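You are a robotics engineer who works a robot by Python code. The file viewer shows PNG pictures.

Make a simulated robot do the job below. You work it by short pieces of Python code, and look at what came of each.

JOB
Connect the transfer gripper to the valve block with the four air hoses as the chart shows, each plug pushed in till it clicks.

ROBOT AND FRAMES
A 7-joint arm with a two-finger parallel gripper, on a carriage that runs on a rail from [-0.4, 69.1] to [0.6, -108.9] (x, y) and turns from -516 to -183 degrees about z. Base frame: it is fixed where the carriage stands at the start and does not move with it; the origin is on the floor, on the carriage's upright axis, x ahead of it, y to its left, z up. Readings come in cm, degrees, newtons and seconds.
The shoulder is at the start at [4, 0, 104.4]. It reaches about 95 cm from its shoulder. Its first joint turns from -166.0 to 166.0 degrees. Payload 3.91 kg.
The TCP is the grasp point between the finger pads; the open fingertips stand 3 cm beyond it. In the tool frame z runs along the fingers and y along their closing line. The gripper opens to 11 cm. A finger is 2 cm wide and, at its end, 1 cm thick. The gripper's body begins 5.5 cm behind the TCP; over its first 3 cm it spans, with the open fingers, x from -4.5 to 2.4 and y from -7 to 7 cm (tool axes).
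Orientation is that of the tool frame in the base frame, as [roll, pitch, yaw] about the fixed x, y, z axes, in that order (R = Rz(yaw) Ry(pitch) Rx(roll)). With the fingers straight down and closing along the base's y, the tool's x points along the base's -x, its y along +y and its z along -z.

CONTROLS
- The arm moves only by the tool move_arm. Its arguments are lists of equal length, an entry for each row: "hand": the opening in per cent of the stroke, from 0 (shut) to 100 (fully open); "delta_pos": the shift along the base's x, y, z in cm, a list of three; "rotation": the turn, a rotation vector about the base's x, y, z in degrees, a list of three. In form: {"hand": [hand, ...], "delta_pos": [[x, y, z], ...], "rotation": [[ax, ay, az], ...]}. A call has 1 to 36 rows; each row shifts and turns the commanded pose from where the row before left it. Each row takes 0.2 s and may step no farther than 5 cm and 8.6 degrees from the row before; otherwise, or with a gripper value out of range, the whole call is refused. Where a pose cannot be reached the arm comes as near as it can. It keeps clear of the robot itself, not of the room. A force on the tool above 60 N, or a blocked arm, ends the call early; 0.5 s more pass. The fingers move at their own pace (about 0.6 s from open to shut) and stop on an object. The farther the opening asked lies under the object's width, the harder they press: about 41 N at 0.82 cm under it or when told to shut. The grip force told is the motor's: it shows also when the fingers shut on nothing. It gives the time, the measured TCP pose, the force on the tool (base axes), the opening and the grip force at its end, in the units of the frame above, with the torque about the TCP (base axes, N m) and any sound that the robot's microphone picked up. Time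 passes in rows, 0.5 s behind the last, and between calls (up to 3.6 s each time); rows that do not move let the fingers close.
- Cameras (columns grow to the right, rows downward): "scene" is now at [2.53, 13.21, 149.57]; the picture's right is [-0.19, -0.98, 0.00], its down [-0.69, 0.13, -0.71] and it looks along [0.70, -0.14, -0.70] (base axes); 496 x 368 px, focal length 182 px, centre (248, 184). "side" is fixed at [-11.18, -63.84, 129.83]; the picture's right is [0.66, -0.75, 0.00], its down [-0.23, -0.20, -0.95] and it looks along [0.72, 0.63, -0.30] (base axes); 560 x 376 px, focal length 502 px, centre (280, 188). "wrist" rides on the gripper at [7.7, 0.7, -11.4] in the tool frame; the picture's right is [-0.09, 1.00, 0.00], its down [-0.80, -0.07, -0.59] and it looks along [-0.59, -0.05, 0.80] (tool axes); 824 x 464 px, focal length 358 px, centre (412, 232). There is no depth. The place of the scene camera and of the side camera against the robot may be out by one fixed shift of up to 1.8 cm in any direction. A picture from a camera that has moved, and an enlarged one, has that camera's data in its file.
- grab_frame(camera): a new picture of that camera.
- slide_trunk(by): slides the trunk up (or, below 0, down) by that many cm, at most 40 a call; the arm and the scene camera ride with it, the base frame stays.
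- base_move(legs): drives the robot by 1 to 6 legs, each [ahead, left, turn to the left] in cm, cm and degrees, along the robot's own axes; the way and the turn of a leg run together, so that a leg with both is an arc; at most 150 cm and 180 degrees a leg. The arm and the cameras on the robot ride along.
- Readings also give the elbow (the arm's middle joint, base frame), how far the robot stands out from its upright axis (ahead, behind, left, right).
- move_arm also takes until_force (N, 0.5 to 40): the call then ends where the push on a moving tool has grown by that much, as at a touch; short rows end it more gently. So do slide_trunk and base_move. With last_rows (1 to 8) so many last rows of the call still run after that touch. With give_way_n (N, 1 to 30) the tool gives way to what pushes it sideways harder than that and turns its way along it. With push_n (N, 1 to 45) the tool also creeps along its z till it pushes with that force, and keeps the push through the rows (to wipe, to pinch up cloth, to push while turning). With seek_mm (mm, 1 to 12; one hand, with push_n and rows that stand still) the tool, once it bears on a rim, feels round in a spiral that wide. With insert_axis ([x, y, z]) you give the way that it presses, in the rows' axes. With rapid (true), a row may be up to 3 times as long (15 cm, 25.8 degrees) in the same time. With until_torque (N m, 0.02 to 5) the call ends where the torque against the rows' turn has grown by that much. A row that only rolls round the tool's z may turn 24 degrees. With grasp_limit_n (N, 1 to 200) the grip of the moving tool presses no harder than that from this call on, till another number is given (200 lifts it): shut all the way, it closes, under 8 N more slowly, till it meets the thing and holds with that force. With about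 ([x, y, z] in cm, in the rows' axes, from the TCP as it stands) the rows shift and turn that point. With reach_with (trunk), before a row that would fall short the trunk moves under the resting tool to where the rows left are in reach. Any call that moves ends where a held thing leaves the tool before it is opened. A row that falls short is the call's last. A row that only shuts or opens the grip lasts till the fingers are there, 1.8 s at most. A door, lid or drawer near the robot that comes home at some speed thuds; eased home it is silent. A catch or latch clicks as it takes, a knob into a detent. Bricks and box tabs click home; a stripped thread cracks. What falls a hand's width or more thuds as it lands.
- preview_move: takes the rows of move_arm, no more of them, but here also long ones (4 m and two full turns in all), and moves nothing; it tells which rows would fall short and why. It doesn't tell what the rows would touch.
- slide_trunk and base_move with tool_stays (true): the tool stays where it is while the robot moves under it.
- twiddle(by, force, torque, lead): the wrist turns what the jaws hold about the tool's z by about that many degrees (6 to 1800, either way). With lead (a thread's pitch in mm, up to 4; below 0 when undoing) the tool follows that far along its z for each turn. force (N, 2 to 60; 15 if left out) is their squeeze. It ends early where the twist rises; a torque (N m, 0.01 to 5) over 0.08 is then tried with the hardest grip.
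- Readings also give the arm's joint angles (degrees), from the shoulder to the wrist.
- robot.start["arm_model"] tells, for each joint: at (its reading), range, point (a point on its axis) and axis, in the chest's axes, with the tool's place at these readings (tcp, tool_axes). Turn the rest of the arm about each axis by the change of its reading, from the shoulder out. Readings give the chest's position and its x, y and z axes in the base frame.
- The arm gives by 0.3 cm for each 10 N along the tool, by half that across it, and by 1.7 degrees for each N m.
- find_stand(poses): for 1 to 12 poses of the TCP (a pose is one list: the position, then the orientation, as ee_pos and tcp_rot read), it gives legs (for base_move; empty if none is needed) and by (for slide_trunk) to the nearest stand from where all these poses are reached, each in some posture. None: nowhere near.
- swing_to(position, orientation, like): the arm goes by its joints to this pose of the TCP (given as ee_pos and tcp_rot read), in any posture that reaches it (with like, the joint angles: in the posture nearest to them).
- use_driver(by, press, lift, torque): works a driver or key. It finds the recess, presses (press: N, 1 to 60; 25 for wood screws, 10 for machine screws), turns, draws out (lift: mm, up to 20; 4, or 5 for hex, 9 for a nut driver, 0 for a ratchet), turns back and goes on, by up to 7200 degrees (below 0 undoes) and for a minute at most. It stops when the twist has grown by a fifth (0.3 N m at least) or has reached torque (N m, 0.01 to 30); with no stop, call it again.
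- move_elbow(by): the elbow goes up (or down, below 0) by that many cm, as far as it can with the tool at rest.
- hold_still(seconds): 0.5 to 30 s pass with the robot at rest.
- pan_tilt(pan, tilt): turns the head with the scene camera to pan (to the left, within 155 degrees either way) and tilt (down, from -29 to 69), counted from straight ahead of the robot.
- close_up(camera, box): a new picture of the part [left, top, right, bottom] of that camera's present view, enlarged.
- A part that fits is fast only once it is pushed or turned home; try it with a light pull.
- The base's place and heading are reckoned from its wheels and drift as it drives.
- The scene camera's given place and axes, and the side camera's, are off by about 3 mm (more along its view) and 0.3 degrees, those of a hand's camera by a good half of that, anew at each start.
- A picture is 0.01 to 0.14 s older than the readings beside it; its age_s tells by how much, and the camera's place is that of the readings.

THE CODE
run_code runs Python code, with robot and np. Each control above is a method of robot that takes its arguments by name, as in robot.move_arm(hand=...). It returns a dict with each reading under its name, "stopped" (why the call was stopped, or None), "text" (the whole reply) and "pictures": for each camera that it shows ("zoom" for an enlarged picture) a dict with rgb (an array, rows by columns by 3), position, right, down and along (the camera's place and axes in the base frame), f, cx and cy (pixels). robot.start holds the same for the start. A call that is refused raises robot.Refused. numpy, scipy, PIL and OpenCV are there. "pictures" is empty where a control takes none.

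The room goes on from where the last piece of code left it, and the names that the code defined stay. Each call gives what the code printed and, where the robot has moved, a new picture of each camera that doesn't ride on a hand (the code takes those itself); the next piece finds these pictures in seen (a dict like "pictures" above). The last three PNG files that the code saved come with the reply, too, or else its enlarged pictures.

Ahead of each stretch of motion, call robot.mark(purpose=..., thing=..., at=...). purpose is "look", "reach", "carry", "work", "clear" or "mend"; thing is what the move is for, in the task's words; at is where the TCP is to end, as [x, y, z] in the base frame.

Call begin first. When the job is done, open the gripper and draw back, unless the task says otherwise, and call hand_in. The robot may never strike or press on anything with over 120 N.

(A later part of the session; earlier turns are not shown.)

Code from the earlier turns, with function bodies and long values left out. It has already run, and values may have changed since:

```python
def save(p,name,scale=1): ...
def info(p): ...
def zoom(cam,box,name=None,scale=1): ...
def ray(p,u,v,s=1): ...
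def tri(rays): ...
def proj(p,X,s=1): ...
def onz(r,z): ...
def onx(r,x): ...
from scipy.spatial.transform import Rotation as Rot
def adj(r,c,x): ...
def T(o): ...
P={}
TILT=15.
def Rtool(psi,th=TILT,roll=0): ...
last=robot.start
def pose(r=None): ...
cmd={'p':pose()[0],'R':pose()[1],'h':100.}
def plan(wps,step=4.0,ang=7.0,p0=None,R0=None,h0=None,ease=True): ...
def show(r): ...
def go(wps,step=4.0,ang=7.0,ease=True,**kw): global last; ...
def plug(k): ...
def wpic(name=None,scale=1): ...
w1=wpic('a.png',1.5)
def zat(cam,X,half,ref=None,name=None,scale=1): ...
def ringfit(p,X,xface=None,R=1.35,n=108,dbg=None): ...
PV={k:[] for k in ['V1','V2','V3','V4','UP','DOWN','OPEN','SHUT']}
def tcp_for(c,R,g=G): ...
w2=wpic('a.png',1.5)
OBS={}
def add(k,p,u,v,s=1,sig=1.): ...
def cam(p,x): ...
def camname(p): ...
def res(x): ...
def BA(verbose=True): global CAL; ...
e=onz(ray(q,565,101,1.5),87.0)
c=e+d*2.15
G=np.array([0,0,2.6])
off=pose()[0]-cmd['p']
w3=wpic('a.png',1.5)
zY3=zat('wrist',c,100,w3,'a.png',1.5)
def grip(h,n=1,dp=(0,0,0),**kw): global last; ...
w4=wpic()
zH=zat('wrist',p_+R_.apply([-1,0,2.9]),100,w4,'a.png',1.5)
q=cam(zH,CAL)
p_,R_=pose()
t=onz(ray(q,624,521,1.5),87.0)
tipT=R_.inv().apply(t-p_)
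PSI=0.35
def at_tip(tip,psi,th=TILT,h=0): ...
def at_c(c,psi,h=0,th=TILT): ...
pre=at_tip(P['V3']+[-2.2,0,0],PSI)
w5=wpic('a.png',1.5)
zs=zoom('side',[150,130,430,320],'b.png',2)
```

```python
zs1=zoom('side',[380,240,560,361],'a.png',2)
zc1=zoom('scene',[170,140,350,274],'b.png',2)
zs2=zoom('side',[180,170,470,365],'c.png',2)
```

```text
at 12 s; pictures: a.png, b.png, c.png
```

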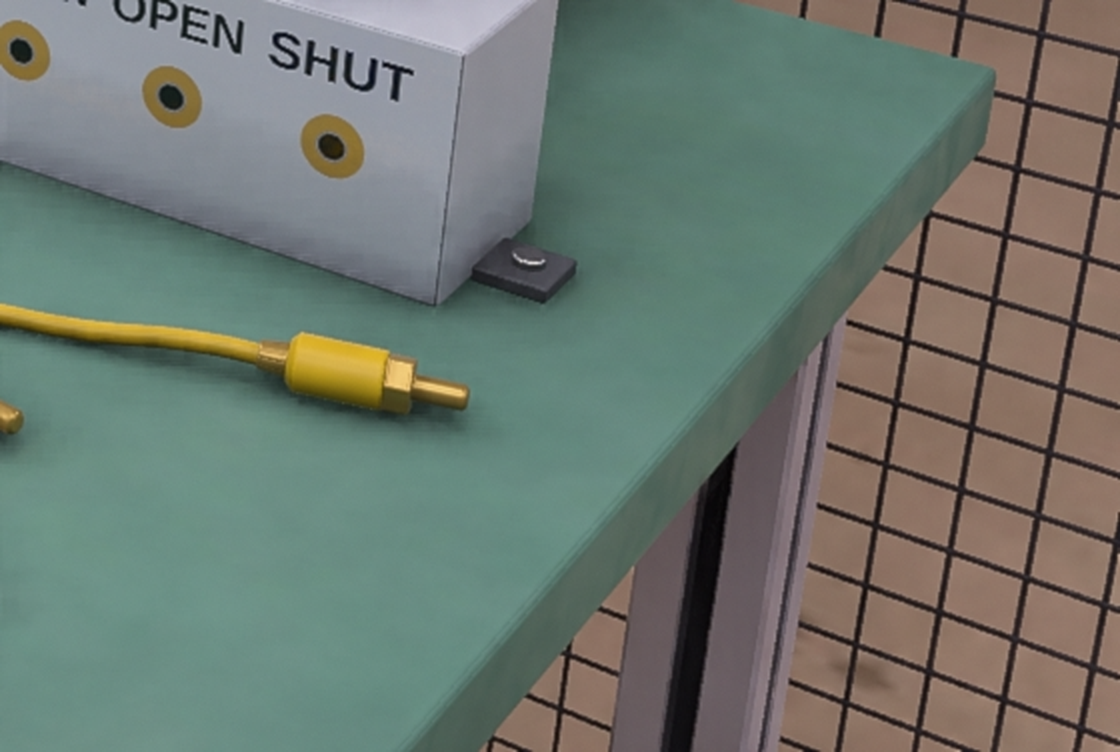

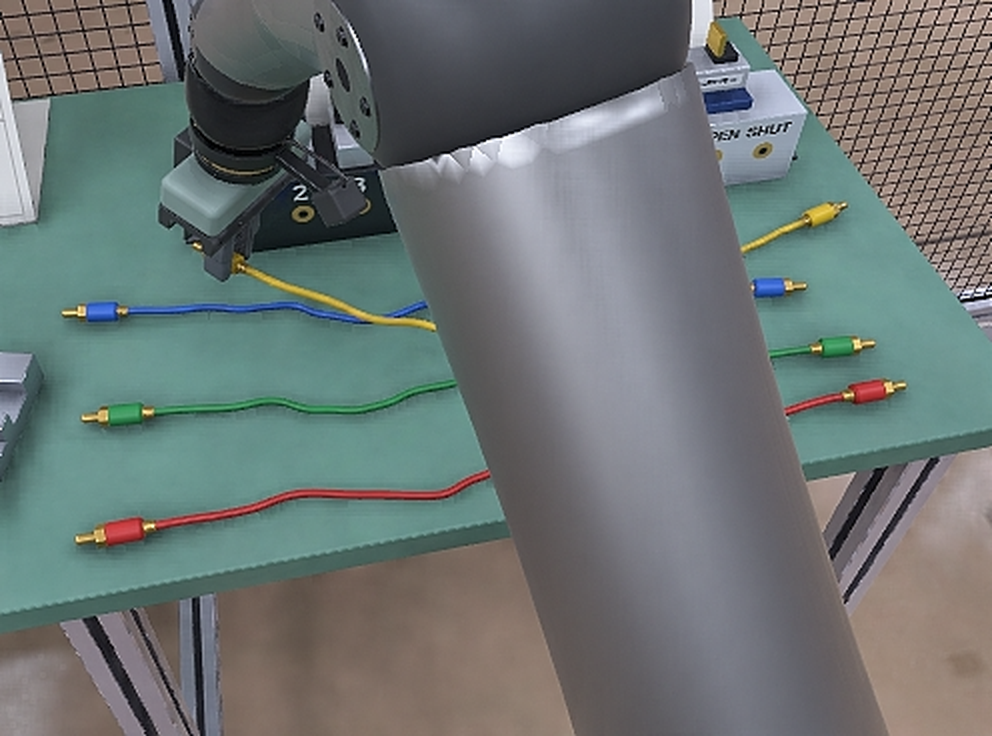

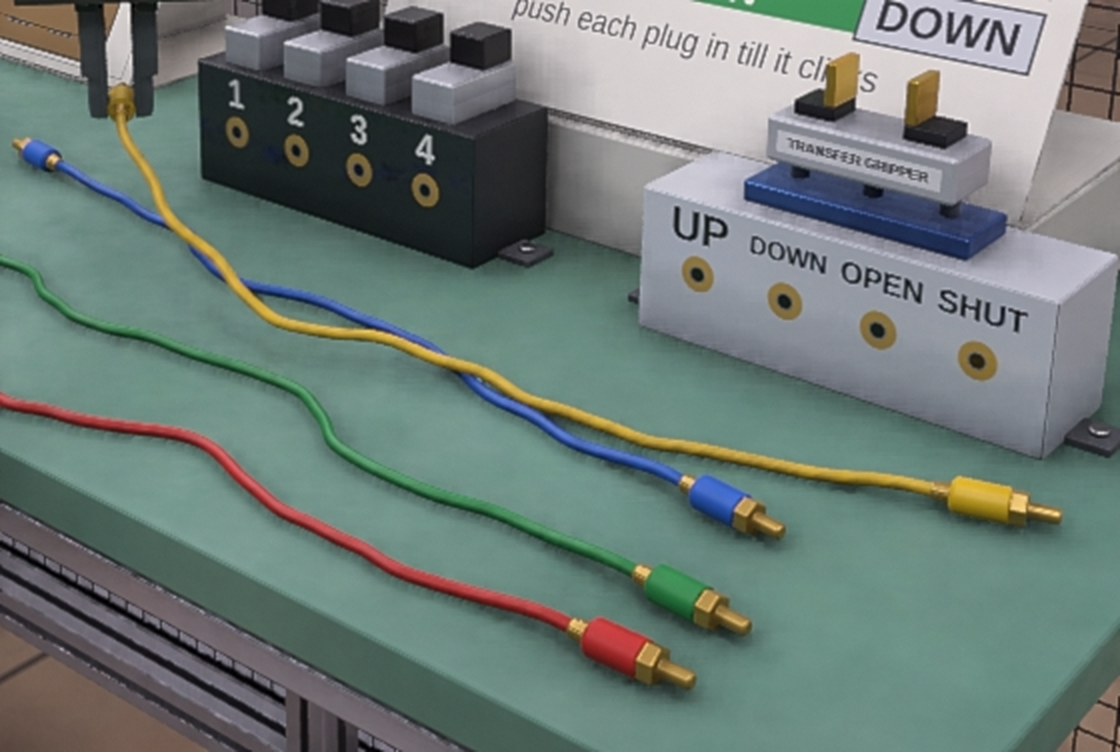

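```python
def RAY(p,u,v,s=1): return ray(cam(p,CAL),u,v,s)
print('tip',onz(RAY(zs1,466,397,2),87),'end',onz(RAY(zs1,260,352,2),87), tri([RAY(zs1,466,397,2),RAY(zc1,848,205,2)]))
for uv in [(994,70),(620,495),(400,748)]: print('edge',onz(RAY(zs1,*uv,2),86.2))
for uv in [(0,610),(480,525),(990,430)]: print('front',onz(RAY(zc1,*uv,2),86.2))
for uv in [(850,478),(740,457),(640,440),(545,405),(480,372),(380,336),(280,323),(240,290)]: print('hose',onz(RAY(zs2,*uv,2),86.5),onz(RAY(zs2,*uv,2),87.2))
# scene points of the raised part, closest side ray
sidepts=np.array([(122,118),(128,145),(150,175),(168,220),(205,248),(240,290),(280,323),(330,331)],float)
ss=np.vstack([np.linspace(sidepts[i],sidepts[i+1],20) for i in range(len(sidepts)-1)])
for uv in [(243,267),(280,283),(320,297),(350,311),(380,320),(410,322),(435,326)]:
    b=min((tri([RAY(zc1,*uv,2),RAY(zs2,*s,2)]) for s in ss),key=lambda a:a[1][0]); print(uv,b)
```

```text
tip [ 62.91 -37.09  87.  ] end [ 61.5  -31.97  87.  ] (array([ 62.52, -37.22,  87.22]), array([0.01, 0.01]))
edge [ 95.99 -41.28  86.2 ]
edge [ 62.25 -41.47  86.2 ]
edge [ 48.83 -41.59  86.2 ]
front [38.04 35.87 86.2 ]
front [37.88  3.52 86.2 ]
front [ 38.07 -36.27  86.2 ]
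hose [ 60.75 -28.44  86.5 ] [ 59.6 -29.   87.2]
hose [ 59.16 -23.78  86.5 ] [ 58.04 -24.42  87.2 ]
hose [ 57.5  -19.48  86.5 ] [ 56.4  -20.19  87.2 ]
hose [ 57.38 -14.13  86.5 ] [ 56.28 -14.93  87.2 ]
hose [58.06 -9.63 86.5 ] [ 56.95 -10.5   87.2 ]
hose [57.87 -3.21 86.5 ] [56.76 -4.18 87.2 ]
hose [55.59  1.74 86.5 ] [54.52  0.69 87.2 ]
hose [57.16  6.29 86.5 ] [56.07  5.16 87.2 ]
(243, 267) (array([59.23, 17.73, 93.29]), array([0.09, 0.09]))
(280, 283) (array([57.07, 15.03, 93.3 ]), array([0., 0.]))
(320, 297) (array([56.03, 12.15, 92.2 ]), array([0., 0.]))
(350, 311) (array([55.03, 10.  , 91.2 ]), array([0., 0.]))
(380, 320) (array([53.5 ,  7.89, 91.4 ]), array([0., 0.]))
(410, 322) (array([53.56,  5.54, 90.56]), array([0., 0.]))
(435, 326) (array([50.08,  4.29, 93.78]), array([0., 0.]))
at 12 s; pictures: none, as the robot has not moved
```

```python
for k in ['V1','V2','V3']:
    z=zat('wrist',P[k],70,w5); RR=.96; qz=cam(z,CAL); C,rr,s=ringfit(qz,P[k]); print(k,C,rr); add(k,z,*proj(qz,C))
r=go([at_c([58,17,93.5],20),at_c([57.5,13.5,93.5],0)],step=2,ang=5)
w6=wpic('a.png',1.5)
zs2=zoom('side',[180,170,470,365],'c.png',2)
zc1=zoom('scene',[170,140,350,274],'b.png',2)
```

```text
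V1 [68.   17.3  89.96] 0.96
V2 [68.02 12.34 89.94] 0.96
V3 [68.06  7.27 89.94] 0.96
rows 10 err [-0.16  0.15  0.07] [-0.1  -0.2  -0.03]
{'time_s': 14.6, 'ee_pos': [56.67, 13.65, 96.08], 'tcp_rot': [-179.9, 15.2, -180.0], 'contact_force': [-0.1, -0.4, -0.6], 'ft_torque': [0.0, 0.01, 0.04], 'width': 1.44, 'gripper_force': 41.0, 'joint angles': [-36.9, 28.1, -26.3, 106.1, 14.5, 34.3, 3.9], 'stopped': None}
   joints allow a turn about the tool's z of [210.0, -240.0]
at 16 s; pictures: scene, side, a.png, c.png, b.png
```

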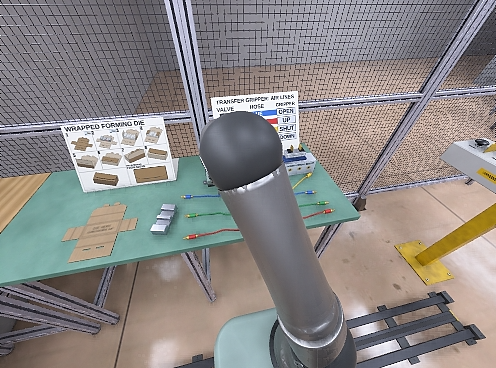

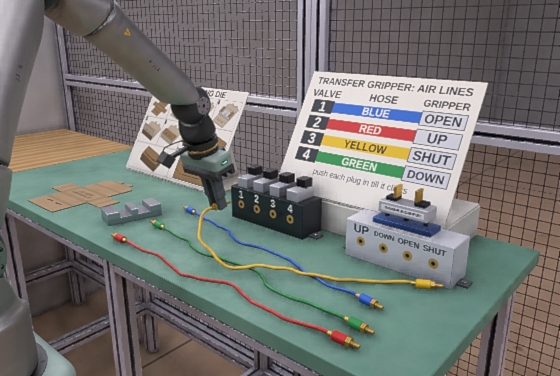

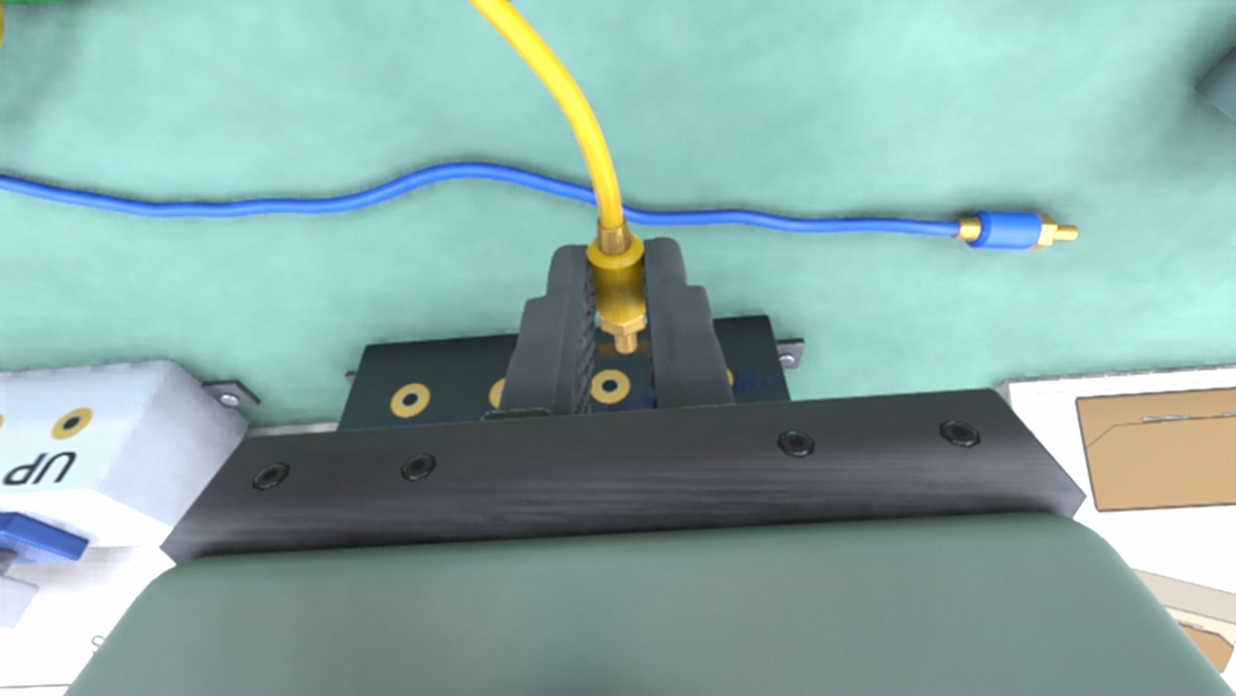

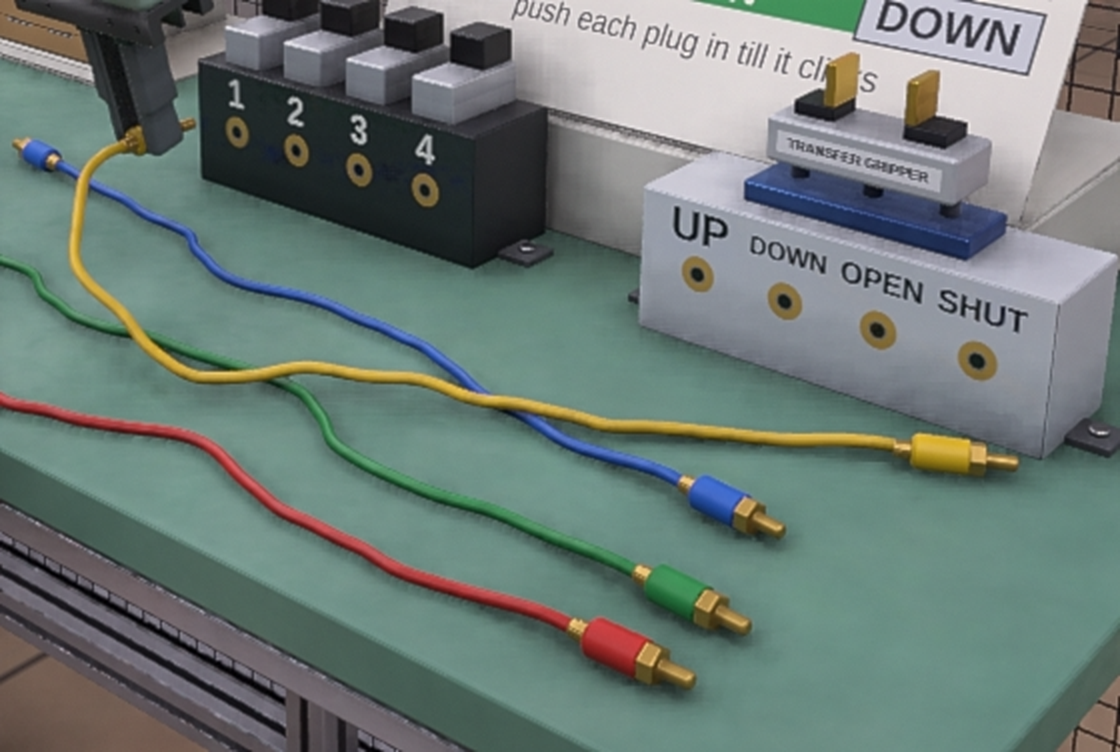

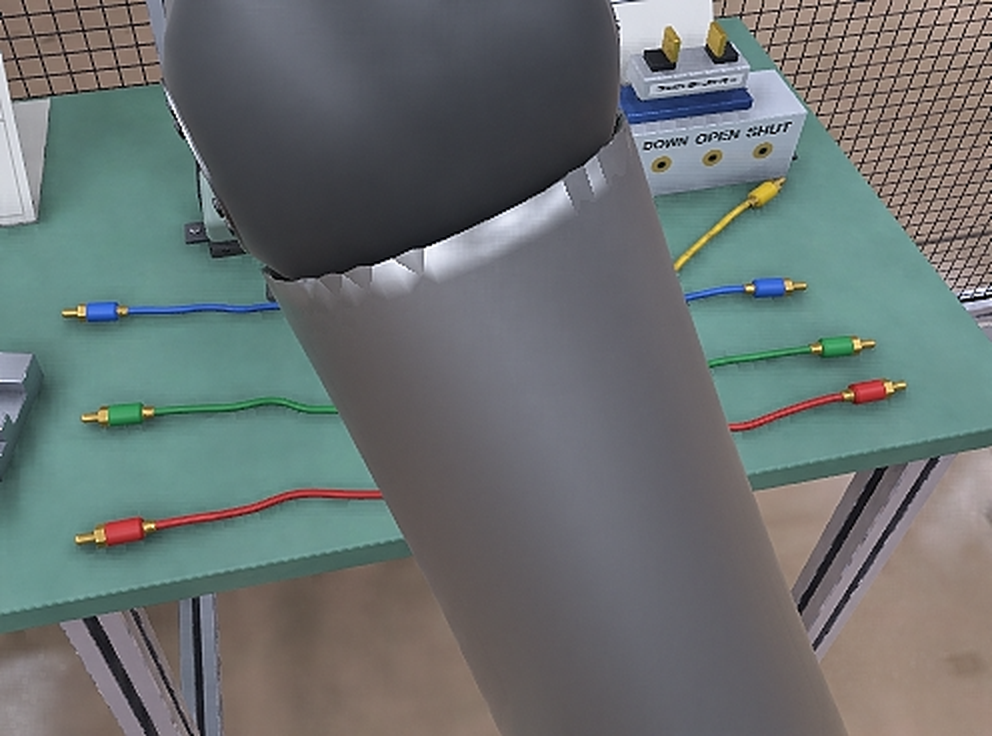

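```python
print(onz(RAY(zs2,1017,463,2),87),onz(RAY(zs2,893,445,2),87))
for k in ['V2','V4','UP']:
    z=zat('wrist',P[k],70,w6); RR=.96; qz=cam(z,CAL); C,rr,s=ringfit(qz,P[k]); print(k,C,rr); add(k,z,*proj(qz,C))
r=go([at_c([60.5,9.3,91.8],PSI)],step=1.2,ang=5)
w7=wpic('a.png',1.5)
zs2=zoom('side',[180,170,470,365],'c.png',2)
```

```text
[ 66.05 -33.78  87.  ] [ 63.91 -28.86  87.  ]
V2 [68.02 12.38 90.  ] 0.9573611111111111
V4 [68.09  2.27 89.93] 0.96
UP [ 68.15 -15.77  89.91] 0.96
rows 6 err [-0.06  0.13 -0.1 ] [-0.1  -0.1  -0.28]
{'time_s': 19.2, 'ee_pos': [59.77, 9.43, 94.21], 'tcp_rot': [-179.9, 15.1, -179.9], 'contact_force': [0.5, 0.5, 0.0], 'ft_torque': [0.02, 0.02, 0.02], 'width': 1.44, 'gripper_force': 40.8, 'joint angles': [-29.7, 32.0, -24.9, 102.5, 18.4, 34.2, -4.3], 'stopped': None}
   joints allow a turn about the tool's z of [210.0, -230.0]
at 20 s; pictures: scene, side, a.png, c.png
```

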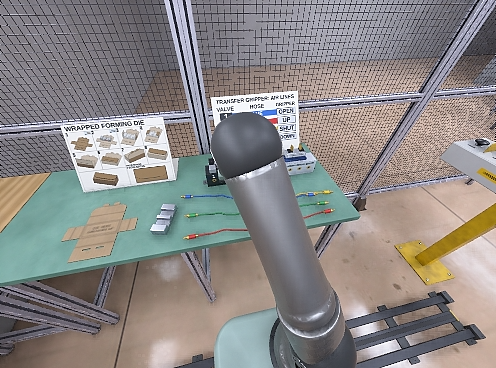

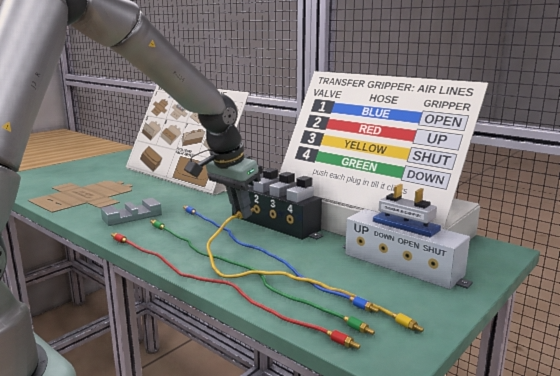

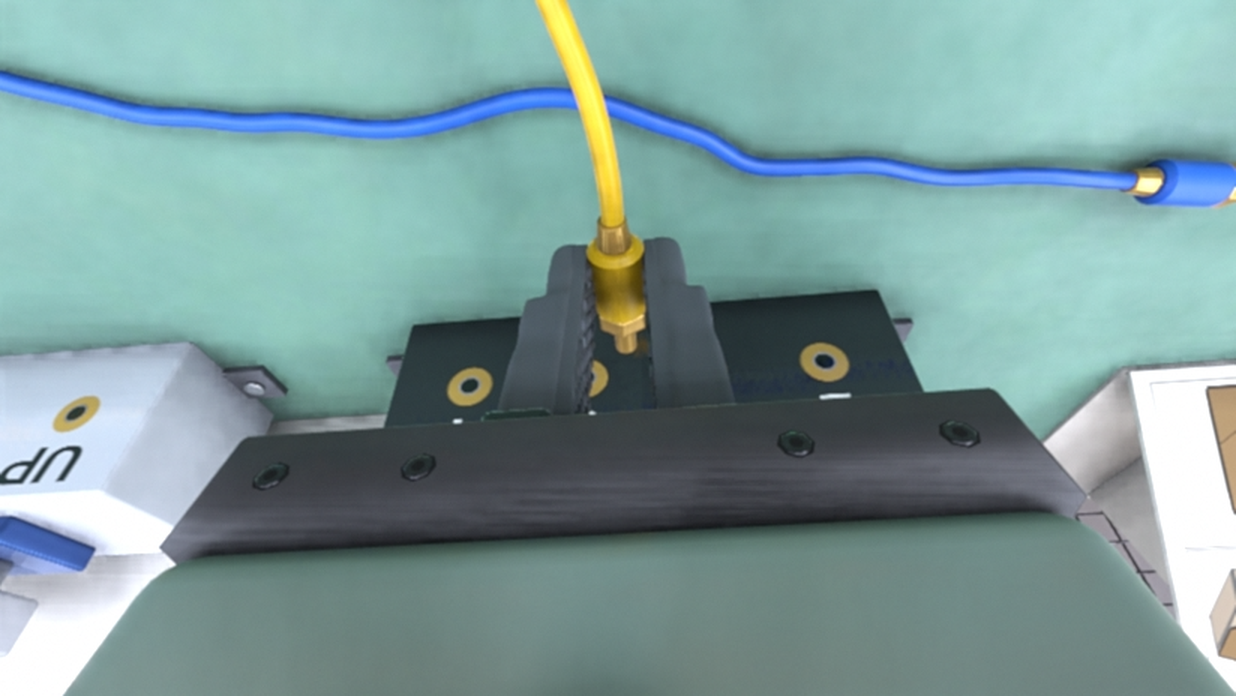

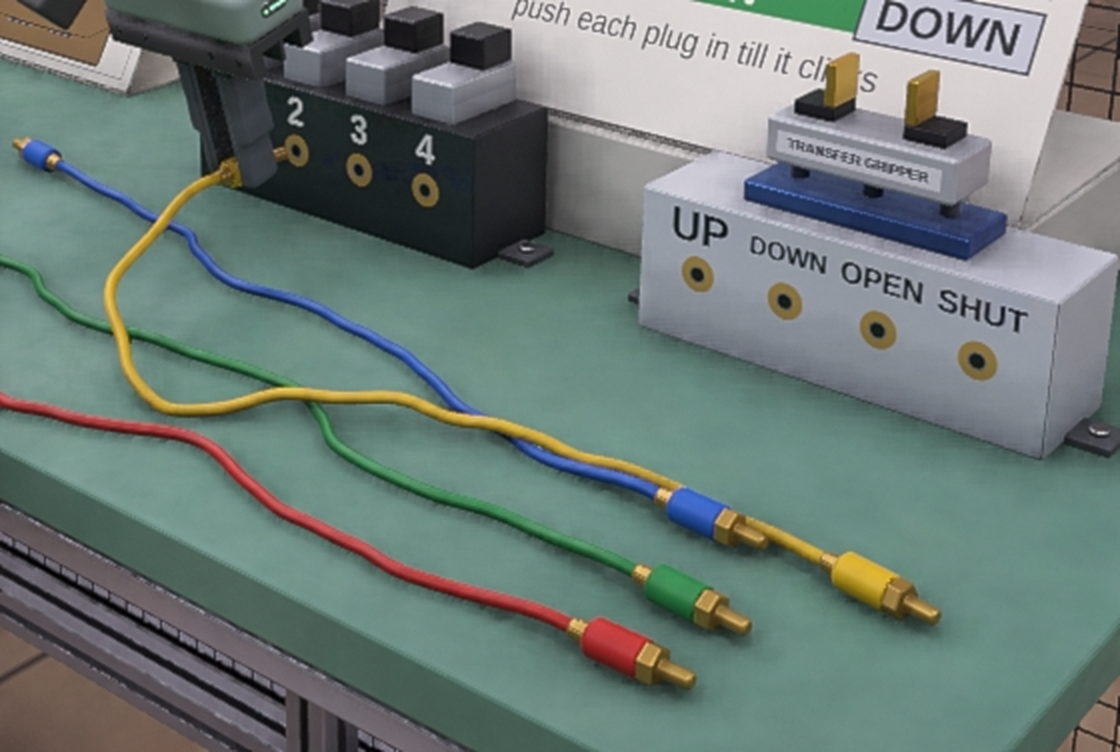

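```python
print(onz(RAY(zs2,936,615,2),87),onz(RAY(zs2,822,558,2),87))
for k in ['V1','V4','UP']:
    z=zat('wrist',P[k],70,w7); RR=.96; qz=cam(z,CAL); C,rr,s=ringfit(qz,P[k]); print(k,C,rr); add(k,z,*proj(qz,C),1,.6)
BA(False); print()
for k in PV: print(k,P[k],tri([RAY(p,u,v) for p,u,v,s in OBS[k] if camname(p)=='wrist']) if sum(camname(o[0])=='wrist' for o in OBS[k])>1 else '')
p_,R_=pose()
zH2=zat('wrist',p_+R_.apply([-1,0,2.9]),100,w7,'a.png',1.5)
print(proj(cam(zH2,CAL),p_+R_.apply(tipT),1.5), zH2['cx'],zH2['cy'],zH['cx'],zH['cy'])
zs3=zat('side',p_+R_.apply(tipT),30,None,'b.png',2); print(proj(cam(zs3,CAL),p_+R_.apply(tipT),2))
```

```text
[ 52.62 -36.46  87.  ] [ 53.34 -31.13  87.  ]
V1 [68.   17.45 89.96] 0.96
V4 [68.09  2.32 89.93] 0.96
UP [ 68.15 -15.77  89.96] 0.96
[[ 0.92  0.77 -0.12]
 [-0.06  0.05  0.04]
 [-0.22  0.25  0.22]
 [ 0.04 -0.06 -0.01]
 [-0.12  0.05  0.05]
 [ 0.03  0.07  0.15]
 [ 0.17  0.05  0.13]] 53.171999524224404
kn 0.08 kn 0.19 kn 0.09 kn 0.1 kn 0.24 kn 0.28 
V1 [67.92 17.46 90.03] (array([67.96, 17.48, 89.98]), array([0.05, 0.  , 0.07, 0.02]))
V2 [67.95 12.5  90.01] (array([67.99, 12.5 , 89.98]), array([0.03, 0.07, 0.06, 0.03]))
V3 [67.97  7.51 90.03] (array([67.91,  7.5 , 90.12]), array([0.07, 0.07]))
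V4 [68.02  2.52 90.  ] (array([68.02,  2.52, 90.01]), array([0.07, 0.05, 0.03]))
UP [ 68.13 -15.43  90.  ] (array([ 71.05, -19.47,  87.91]), array([0., 0.]))
DOWN [ 68.16 -20.42  89.97] 
OPEN [ 68.12 -25.43  90.04] 
SHUT [ 68.19 -30.42  90.02] 
[608.06 523.57] 407.9 372.1 395.6 349.0
[560.25 397.06]
at 20 s; pictures: a.png, b.png
```

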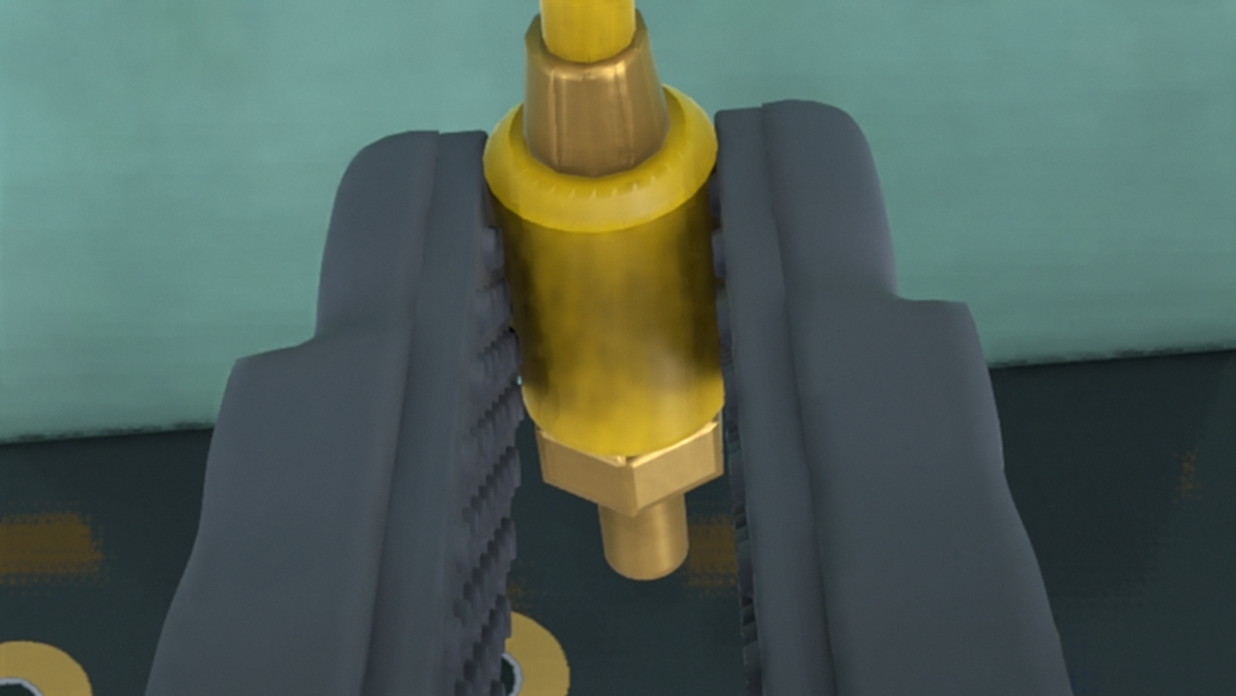

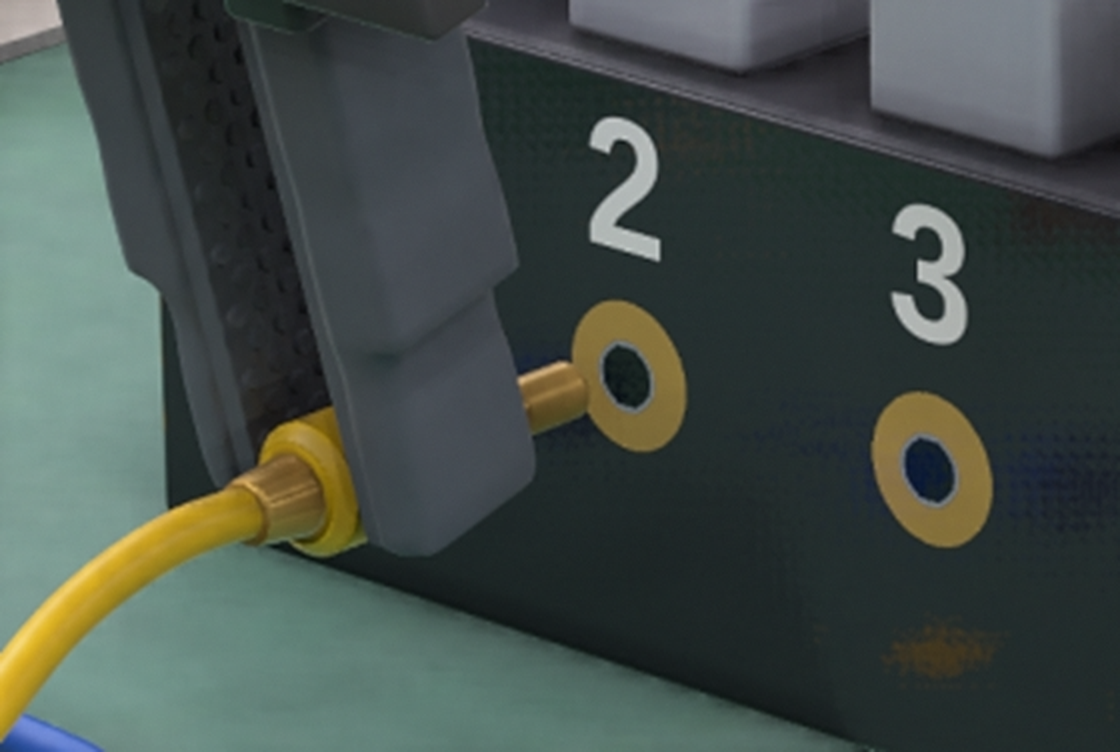

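```python
r=robot.grab_frame(camera='wrist'); print(r.keys()); print(r['text'])
np.set_printoptions(precision=3)
def camT(pic,p,R):
    B=np.array([pic['right'],pic['down'],pic['along']]).T
    return R.inv().apply(pic['position']-p), R.inv().as_matrix()@B
print(camT(robot.start['pictures']['wrist'],*pose(robot.start)))
print(camT(w7,*pose())); print(camT(zH2,*pose()))
print(camT(w4,np.array([67.85,27.18,89.44]),Rot.from_euler('xyz',[-179.9,15.1,-97.7],degrees=True))[0])
print(camT(w3,np.array([67.83,27.11,89.45]),Rot.from_euler('xyz',[-179.9,15.1,-97.7],degrees=True))[0])
print(camT(w6,np.array([56.67,13.65,96.08]),Rot.from_euler('xyz',[-179.9,15.2,-180],degrees=True))[0])
print(camT(w5,np.array([59.51,18.48,96.2]),Rot.from_euler('xyz',[179.8,15.0,-132.2],degrees=True))[0])
print(camT(w2,np.array([67.9,26.64,95.04]),Rot.from_euler('xyz',[179.9,14.8,-98.6],degrees=True))[0])
print(camT(w1,np.array([56.89,8.44,107.93]),Rot.from_euler('xyz',[-179.7,11.8,-125.1],degrees=True))[0])
```

```text
dict_keys(['stopped', 'text', 'taken', 'pictures'])
taken
(array([  7.819,   0.784, -11.409]), array([[-0.09 , -0.8  , -0.593],
       [ 0.996, -0.071, -0.055],
       [ 0.002, -0.595,  0.804]]))
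(array([  7.658,   0.678, -11.462]), array([[-0.086, -0.801, -0.593],
       [ 0.996, -0.069, -0.051],
       [-0.   , -0.595,  0.804]]))
(array([  7.665,   0.688, -11.474]), array([[-0.086, -0.801, -0.593],
       [ 0.996, -0.069, -0.051],
       [-0.   , -0.595,  0.804]]))
[  7.855   0.543 -11.349]
[  7.759   0.702 -11.479]
[  7.689   0.59  -11.251]
[  7.837   0.481 -11.26 ]
[  7.723   0.786 -11.41 ]
[  7.69    0.543 -11.468]
at 20 s; pictures: none, as the robot has not moved
```

```python
CP=np.array([7.73,0.67,-11.40])
CB=np.array([[-0.088,-0.8005,-0.593],[0.996,-0.070,-0.053],[0.001,-0.595,0.804]]); CB=Rot.from_matrix(CB).as_matrix()
def cpose(pic):
    B=np.array([pic['right'],pic['down'],pic['along']]).T
    R=Rot.from_matrix(B@CB.T); return pic['position']-R.apply(CP),R
for w,c_ in [(w5,at_c([60,19,93.5],48)),(w6,at_c([57.5,13.5,93.5],0)),(w7,at_c([60.5,9.3,91.8],PSI))]:
    p,R=cpose(w); print(p-c_[0],(R*c_[1].inv()).as_rotvec(degrees=True))
print(cpose(w3)[0],cpose(w4)[0],cpose(zH)[0])
p_,R_=cpose(zH2)
t,e=tri([RAY(zH2,645,554,1.5),RAY(zs3,581,385,2)]); print(t,e,R_.inv().apply(t-p_))
t2,e=tri([RAY(zH2,587,42,1.5),RAY(zs3,246,514,2)]); print(t2,e,R_.inv().apply(t2-p_),t-t2)
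p,R=cpose(zH); 
for z in (86.8,86.9,87.0): print(R.inv().apply(onz(RAY(zH,624,519,1.5),z)-p))
for k in ['lYtip','lYend','lBtip','lGtip','lRtip','rYtip','rRtip']: print(k,P[k])
```

```text
[ 0.034 -0.182  0.019] [ 0.172  0.235 -0.093]
[-0.077  0.112 -0.065] [ 0.032 -0.205  0.091]
[-0.004  0.172 -0.026] [-0.053 -0.085 -0.148]
[67.777 27.064 89.513] [67.94  27.042 89.338] [67.94  27.042 89.338]
[64.031  9.483 91.669] [0.02 0.02] [-3.388 -0.006  3.634]
[58.635  9.503 91.643] [0.04 0.04] [1.829 0.033 2.255] [ 5.396 -0.02   0.027]
[-3.255 -0.015  3.499]
[-3.161 -0.009  3.37 ]
[-3.067 -0.003  3.241]
lYtip [68.487 31.187 86.88 ]
lYend [67.752 25.861 86.898]
lBtip [63.169 33.315 86.839]
lGtip [52.043 31.242 86.833]
lRtip [41.804 31.19  86.792]
rYtip [ 60.368 -31.007  86.945]
rRtip [ 42.67  -31.561  86.935]
at 20 s; pictures: none, as the robot has not moved
```

```python
np.set_printoptions(precision=2)
tipT=np.array([-3.35,0,3.58])
pre=at_tip(P['V3']+[-0.7,0,0],PSI)
robot.mark(purpose='carry',thing='yellow hose, left plug to valve port 3',at=pre[0].tolist())
r=go([at_tip(P['V3']+[-2.0,0.2,0.2],PSI),pre],step=1.2)
def look(port,ws=50,ss=22):
    global zw,zs,wq
    wq=wpic()
    p_,R_=cpose(wq); t=p_+R_.apply(tipT); print('tip by pose',t,'port',P[port])
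    zw=zat('wrist',(t+P[port])/2,ws+20,wq,'a.png',1.5)
    zs=zat('side',(t+P[port])/2,ss+25,None,'b.png',2)
    print('wrist: tip',proj(cam(zw,CAL),t,1.5),'port',proj(cam(zw,CAL),P[port],1.5))
    print('side: tip',proj(cam(zs,CAL),t,2),'port',proj(cam(zs,CAL),P[port],2))
look('V3')
```

```text
rows 5 err [ 0.02  0.11 -0.16] [-0.1  -0.1  -0.28]
{'time_s': 20.9, 'ee_pos': [63.13, 7.59, 92.46], 'tcp_rot': [-179.9, 15.1, -179.9], 'contact_force': [-0.5, 0.6, -0.4], 'ft_torque': [0.01, -0.01, -0.02], 'width': 1.44, 'gripper_force': 40.8, 'joint angles': [-24.6, 36.8, -22.7, 96.9, 20.1, 34.8, -7.5], 'stopped': None}
   joints allow a turn about the tool's z of [210.0, -220.0]
tip by pose [67.34  7.49 89.82] port [67.97  7.51 90.03]
wrist: tip [611.09 305.88] port [623.41 398.86]
side: tip [547.22 400.45] port [569.13 380.81]
at 21 s; pictures: scene, side, a.png, b.png
```

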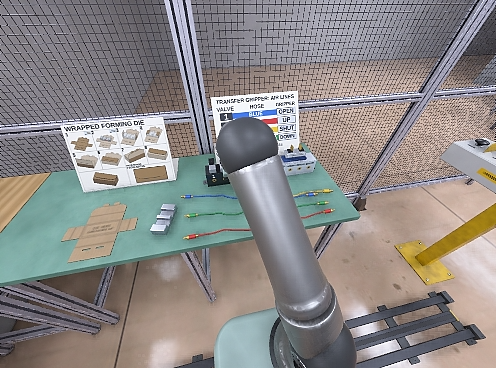

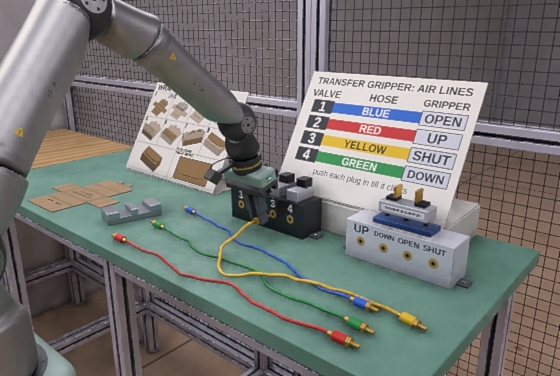

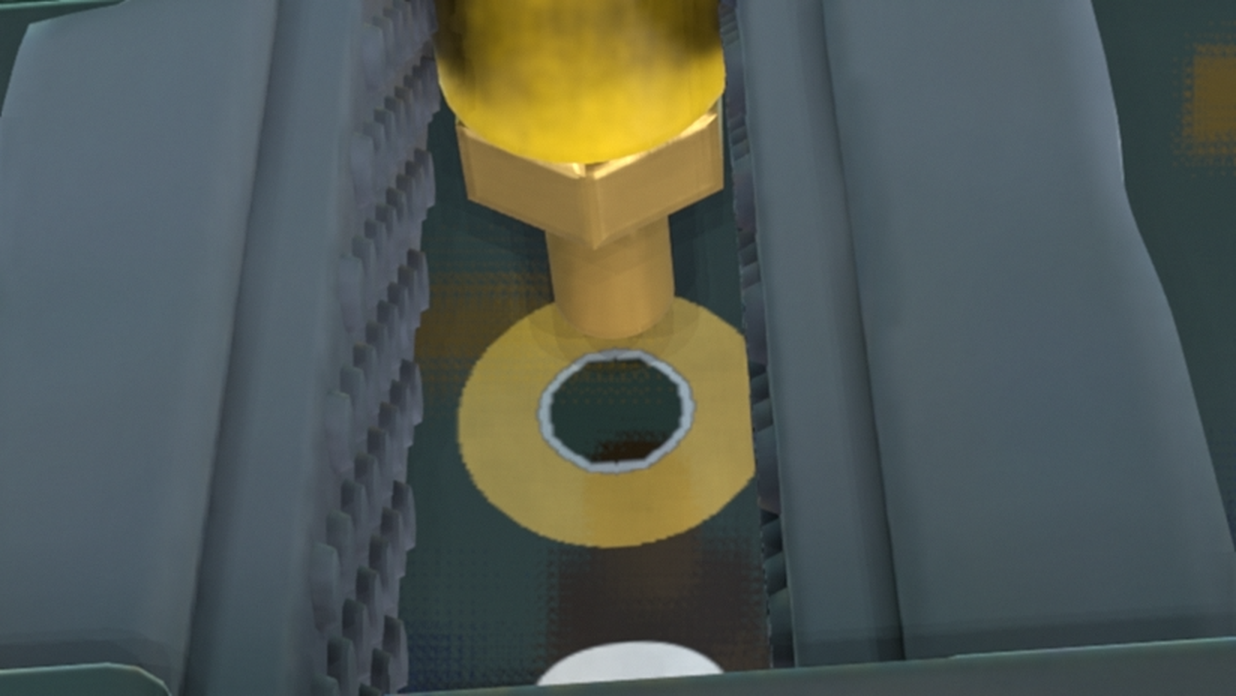

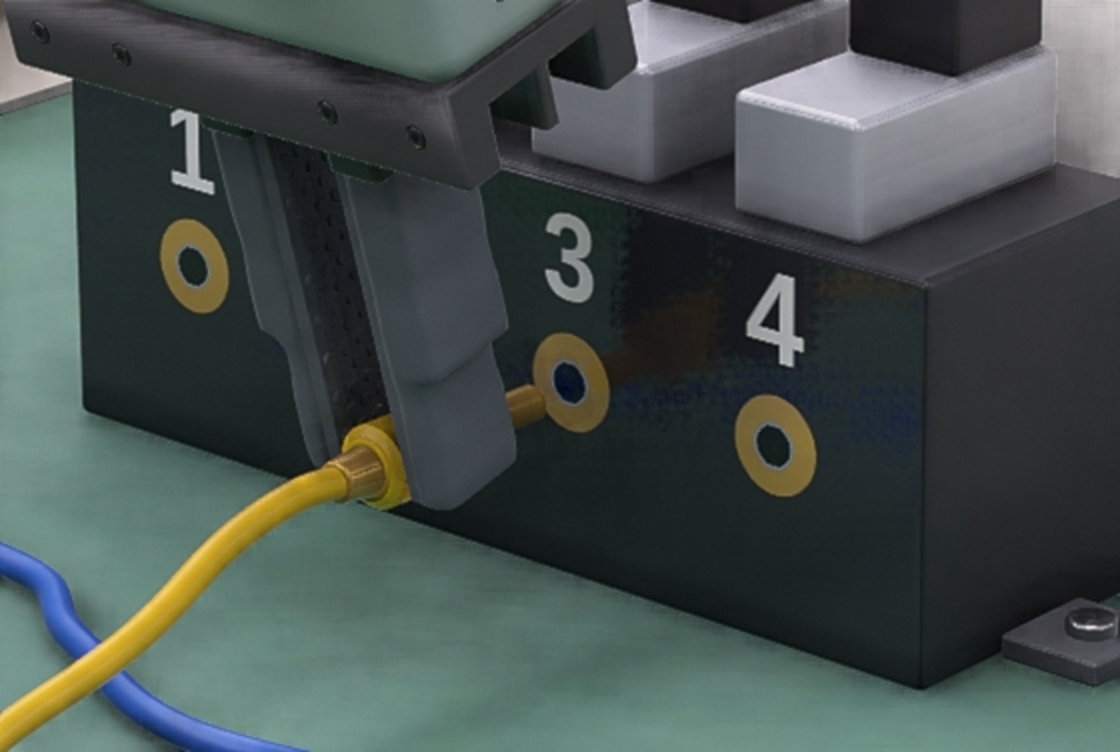

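```python
def rel(tw,pw,ts,ps):
    t,e1=tri([RAY(zw,*tw,1.5),RAY(zs,*ts,2)]); p,e2=tri([RAY(zw,*pw,1.5),RAY(zs,*ps,2)])
    p_,R_=cpose(zw)
    print('tip',t,e1,'port',p,e2,'port-tip',p-t,'tipT',R_.inv().apply(t-p_)); return p-t
d=rel((613,303),(616,411),(541,401),(570,382))
print(cmd['p'],cpose(zw)[0])
```

```text
tip [67.21  7.51 89.86] [0.03 0.03] port [67.99  7.47 90.05] [0.05 0.05] port-tip [ 0.78 -0.04  0.18] tipT [-3.24  0.02  3.51]
[63.11  7.48 92.62] [63.17  7.5  92.41]
at 21 s; pictures: none, as the robot has not moved
```

```python
AX=np.array([np.cos(np.radians(PSI)),np.sin(np.radians(PSI)),0])
def rows(dps,h=None,**kw):
    global last
    h=cmd['h'] if h is None else h
    hs=h if isinstance(h,list) else [h]*len(dps)
    r=robot.move_arm(hand=hs,delta_pos=[list(map(float,d)) for d in dps],rotation=[[0,0,0]]*len(dps),**kw); last=r
    cmd['p']=cmd['p']+np.sum(dps,axis=0); cmd['h']=hs[-1]; show(r); return r
robot.mark(purpose='work',thing='yellow hose, left plug into valve port 3',at=(cmd['p']+AX*2.1+[0,0,.18]).tolist())
r=rows([AX*0.25+[0,-0.04,0.18]]+[AX*0.25]*5,until_force=6)
print(r['text'])
look('V3')
```

```text
{'time_s': 22.6, 'ee_pos': [64.31, 7.51, 92.66], 'tcp_rot': [-179.8, 14.8, 179.9], 'contact_force': [-4.1, -1.6, -1.7], 'ft_torque': [-0.03, 0.18, -0.03], 'width': 1.44, 'gripper_force': 40.4, 'joint angles': [-23.9, 38.5, -22.8, 93.4, 19.9, 37.1, -7.0], 'stopped': None}
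   joints allow a turn about the tool's z of [210.0, -220.0]
time_s: 22.6
ee_pos: [64.31, 7.51, 92.66]
tcp_rot: [-179.8, 14.8, 179.9]
contact_force: [-4.1, -1.6, -1.7]
ft_torque: [-0.03, 0.18, -0.03]
width: 1.44
gripper_force: 40.4
joint angles: [-23.9, 38.5, -22.8, 93.4, 19.9, 37.1, -7.0]
elbow: [28.61, 9.37, 131.55]
joints allow a turn about the tool's z of: [210.0, -220.0]
trunk travel left (down, up): [-48.9, 10.1]
robot x, y, heading: [-0.34, -0.03, 0.0]
stands out: [67.2, 20.9, 90.2, 129.9]
chest position: [-0.08, -0.02, 104.37]
chest axes: [[1.0, 0.0, 0.0002], [0.0, 1.0, 0.0001], [-0.0002, -0.0001, 1.0]]
head pan, tilt: [-10.9, 44.5]
tip by pose [68.51  7.39 90.02] port [67.97  7.51 90.03]
wrist: tip [612.66 377.1 ] port [627.02 317.92]
side: tip [568.9  386.87] port [545.13 392.61]
at 23 s; pictures: scene, side, a.png, b.png
```

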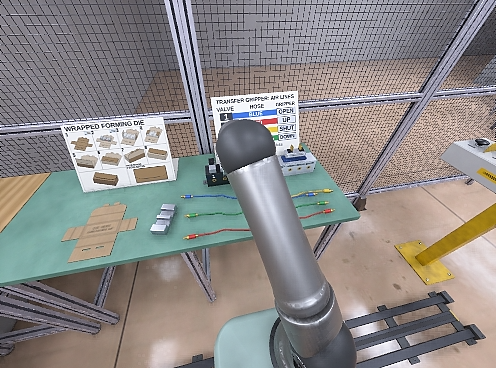

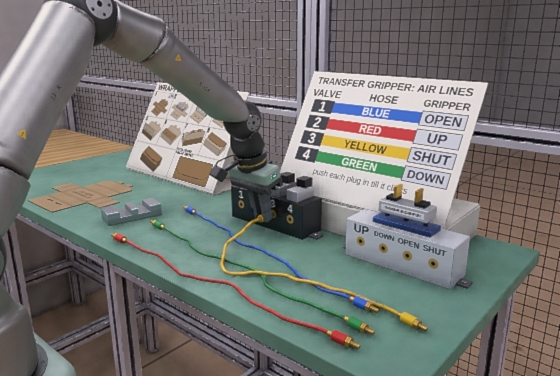

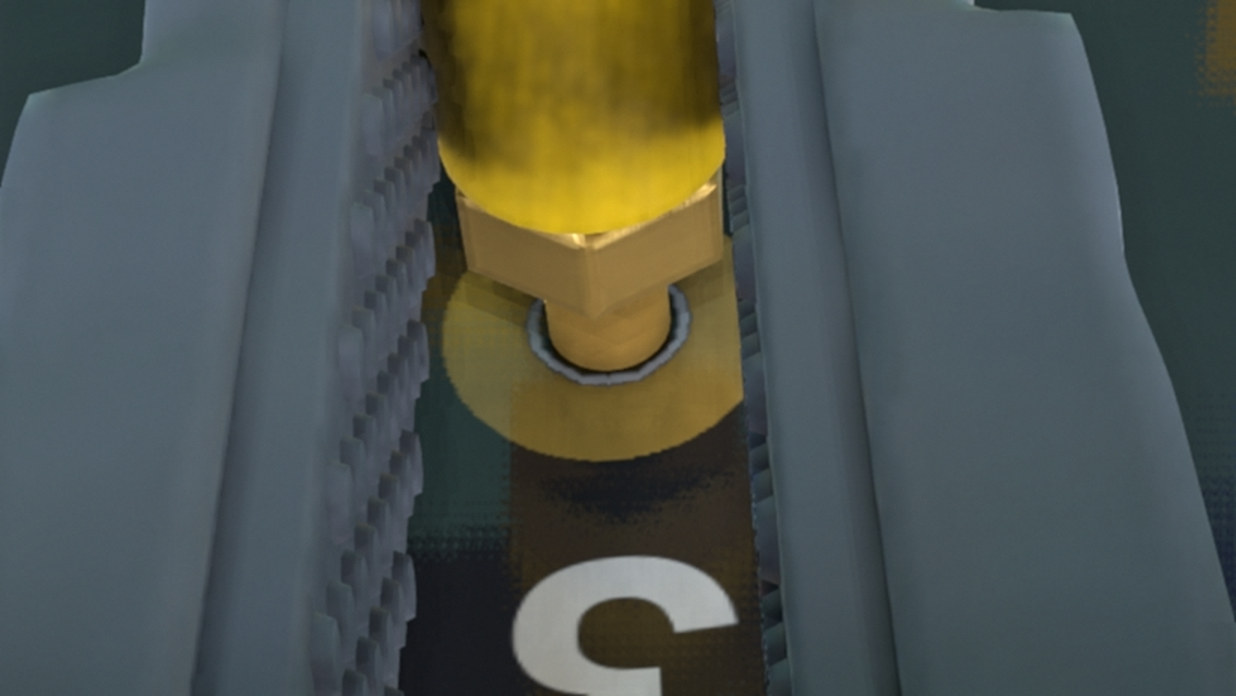

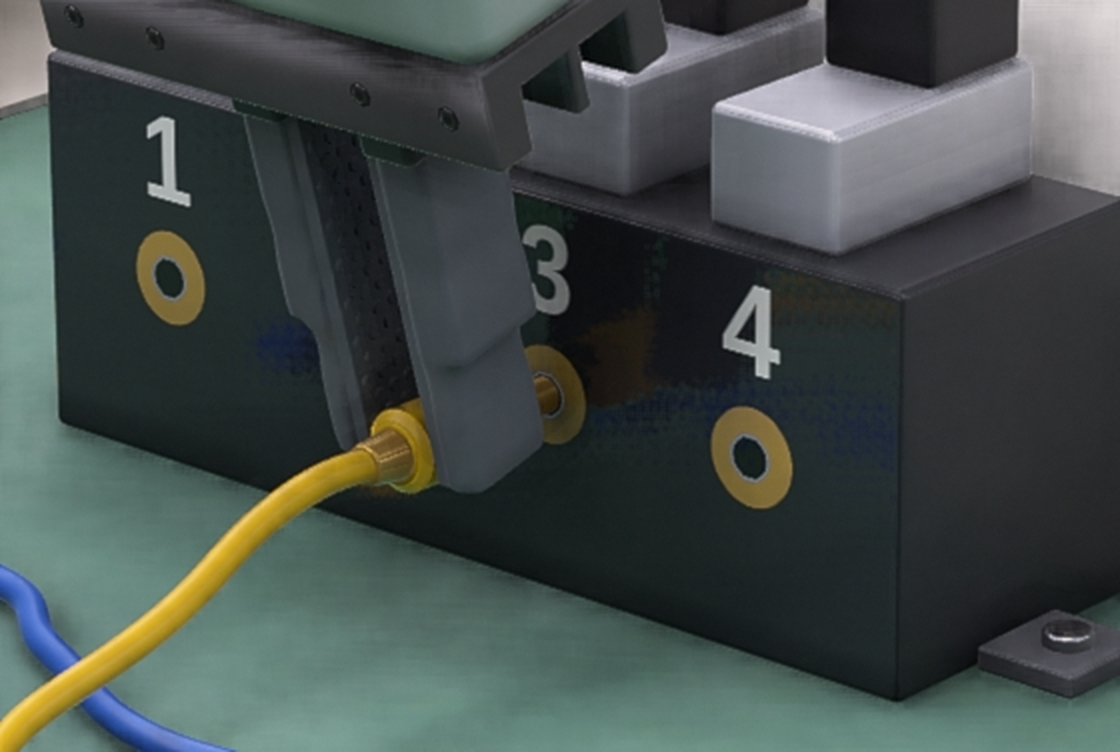

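```python
r=rows([AX*0.2]*8,until_force=22)
print(r['text'])
look('V3')
```

```text
{'time_s': 24.5, 'ee_pos': [65.47, 7.42, 92.61], 'tcp_rot': [-179.7, 13.9, -179.9], 'contact_force': [-21.7, -1.0, 0.0], 'ft_torque': [-0.05, 0.39, -0.02], 'width': 1.44, 'gripper_force': 41.1, 'joint angles': [-23.1, 40.3, -22.5, 90.1, 19.8, 39.5, -6.8], 'stopped': None}
   joints allow a turn about the tool's z of [210.0, -220.0]
   heard snap
time_s: 24.5
ee_pos: [65.47, 7.42, 92.61]
tcp_rot: [-179.7, 13.9, -179.9]
contact_force: [-21.7, -1.0, 0.0]
ft_torque: [-0.05, 0.39, -0.02]
width: 1.44
gripper_force: 41.1
joint angles: [-23.1, 40.3, -22.5, 90.1, 19.8, 39.5, -6.8]
elbow: [29.61, 9.38, 131.2]
joints allow a turn about the tool's z of: [210.0, -220.0]
trunk travel left (down, up): [-48.9, 10.1]
robot x, y, heading: [-0.34, -0.03, 0.0]
stands out: [68.3, 20.9, 90.2, 129.9]
chest position: [-0.2, 0.03, 104.24]
chest axes: [[1.0, 0.0001, 0.0015], [-0.0001, 1.0, 0.0001], [-0.0015, -0.0001, 1.0]]
head pan, tilt: [-10.9, 44.5]
heard: snap
tip by pose [69.5   7.34 89.95] port [67.97  7.51 90.03]
wrist: tip [612.51 429.87] port [622.99 259.37]
side: tip [581.81 376.7 ] port [521.33 392.61]
at 25 s; pictures: scene, side, a.png, b.png
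```

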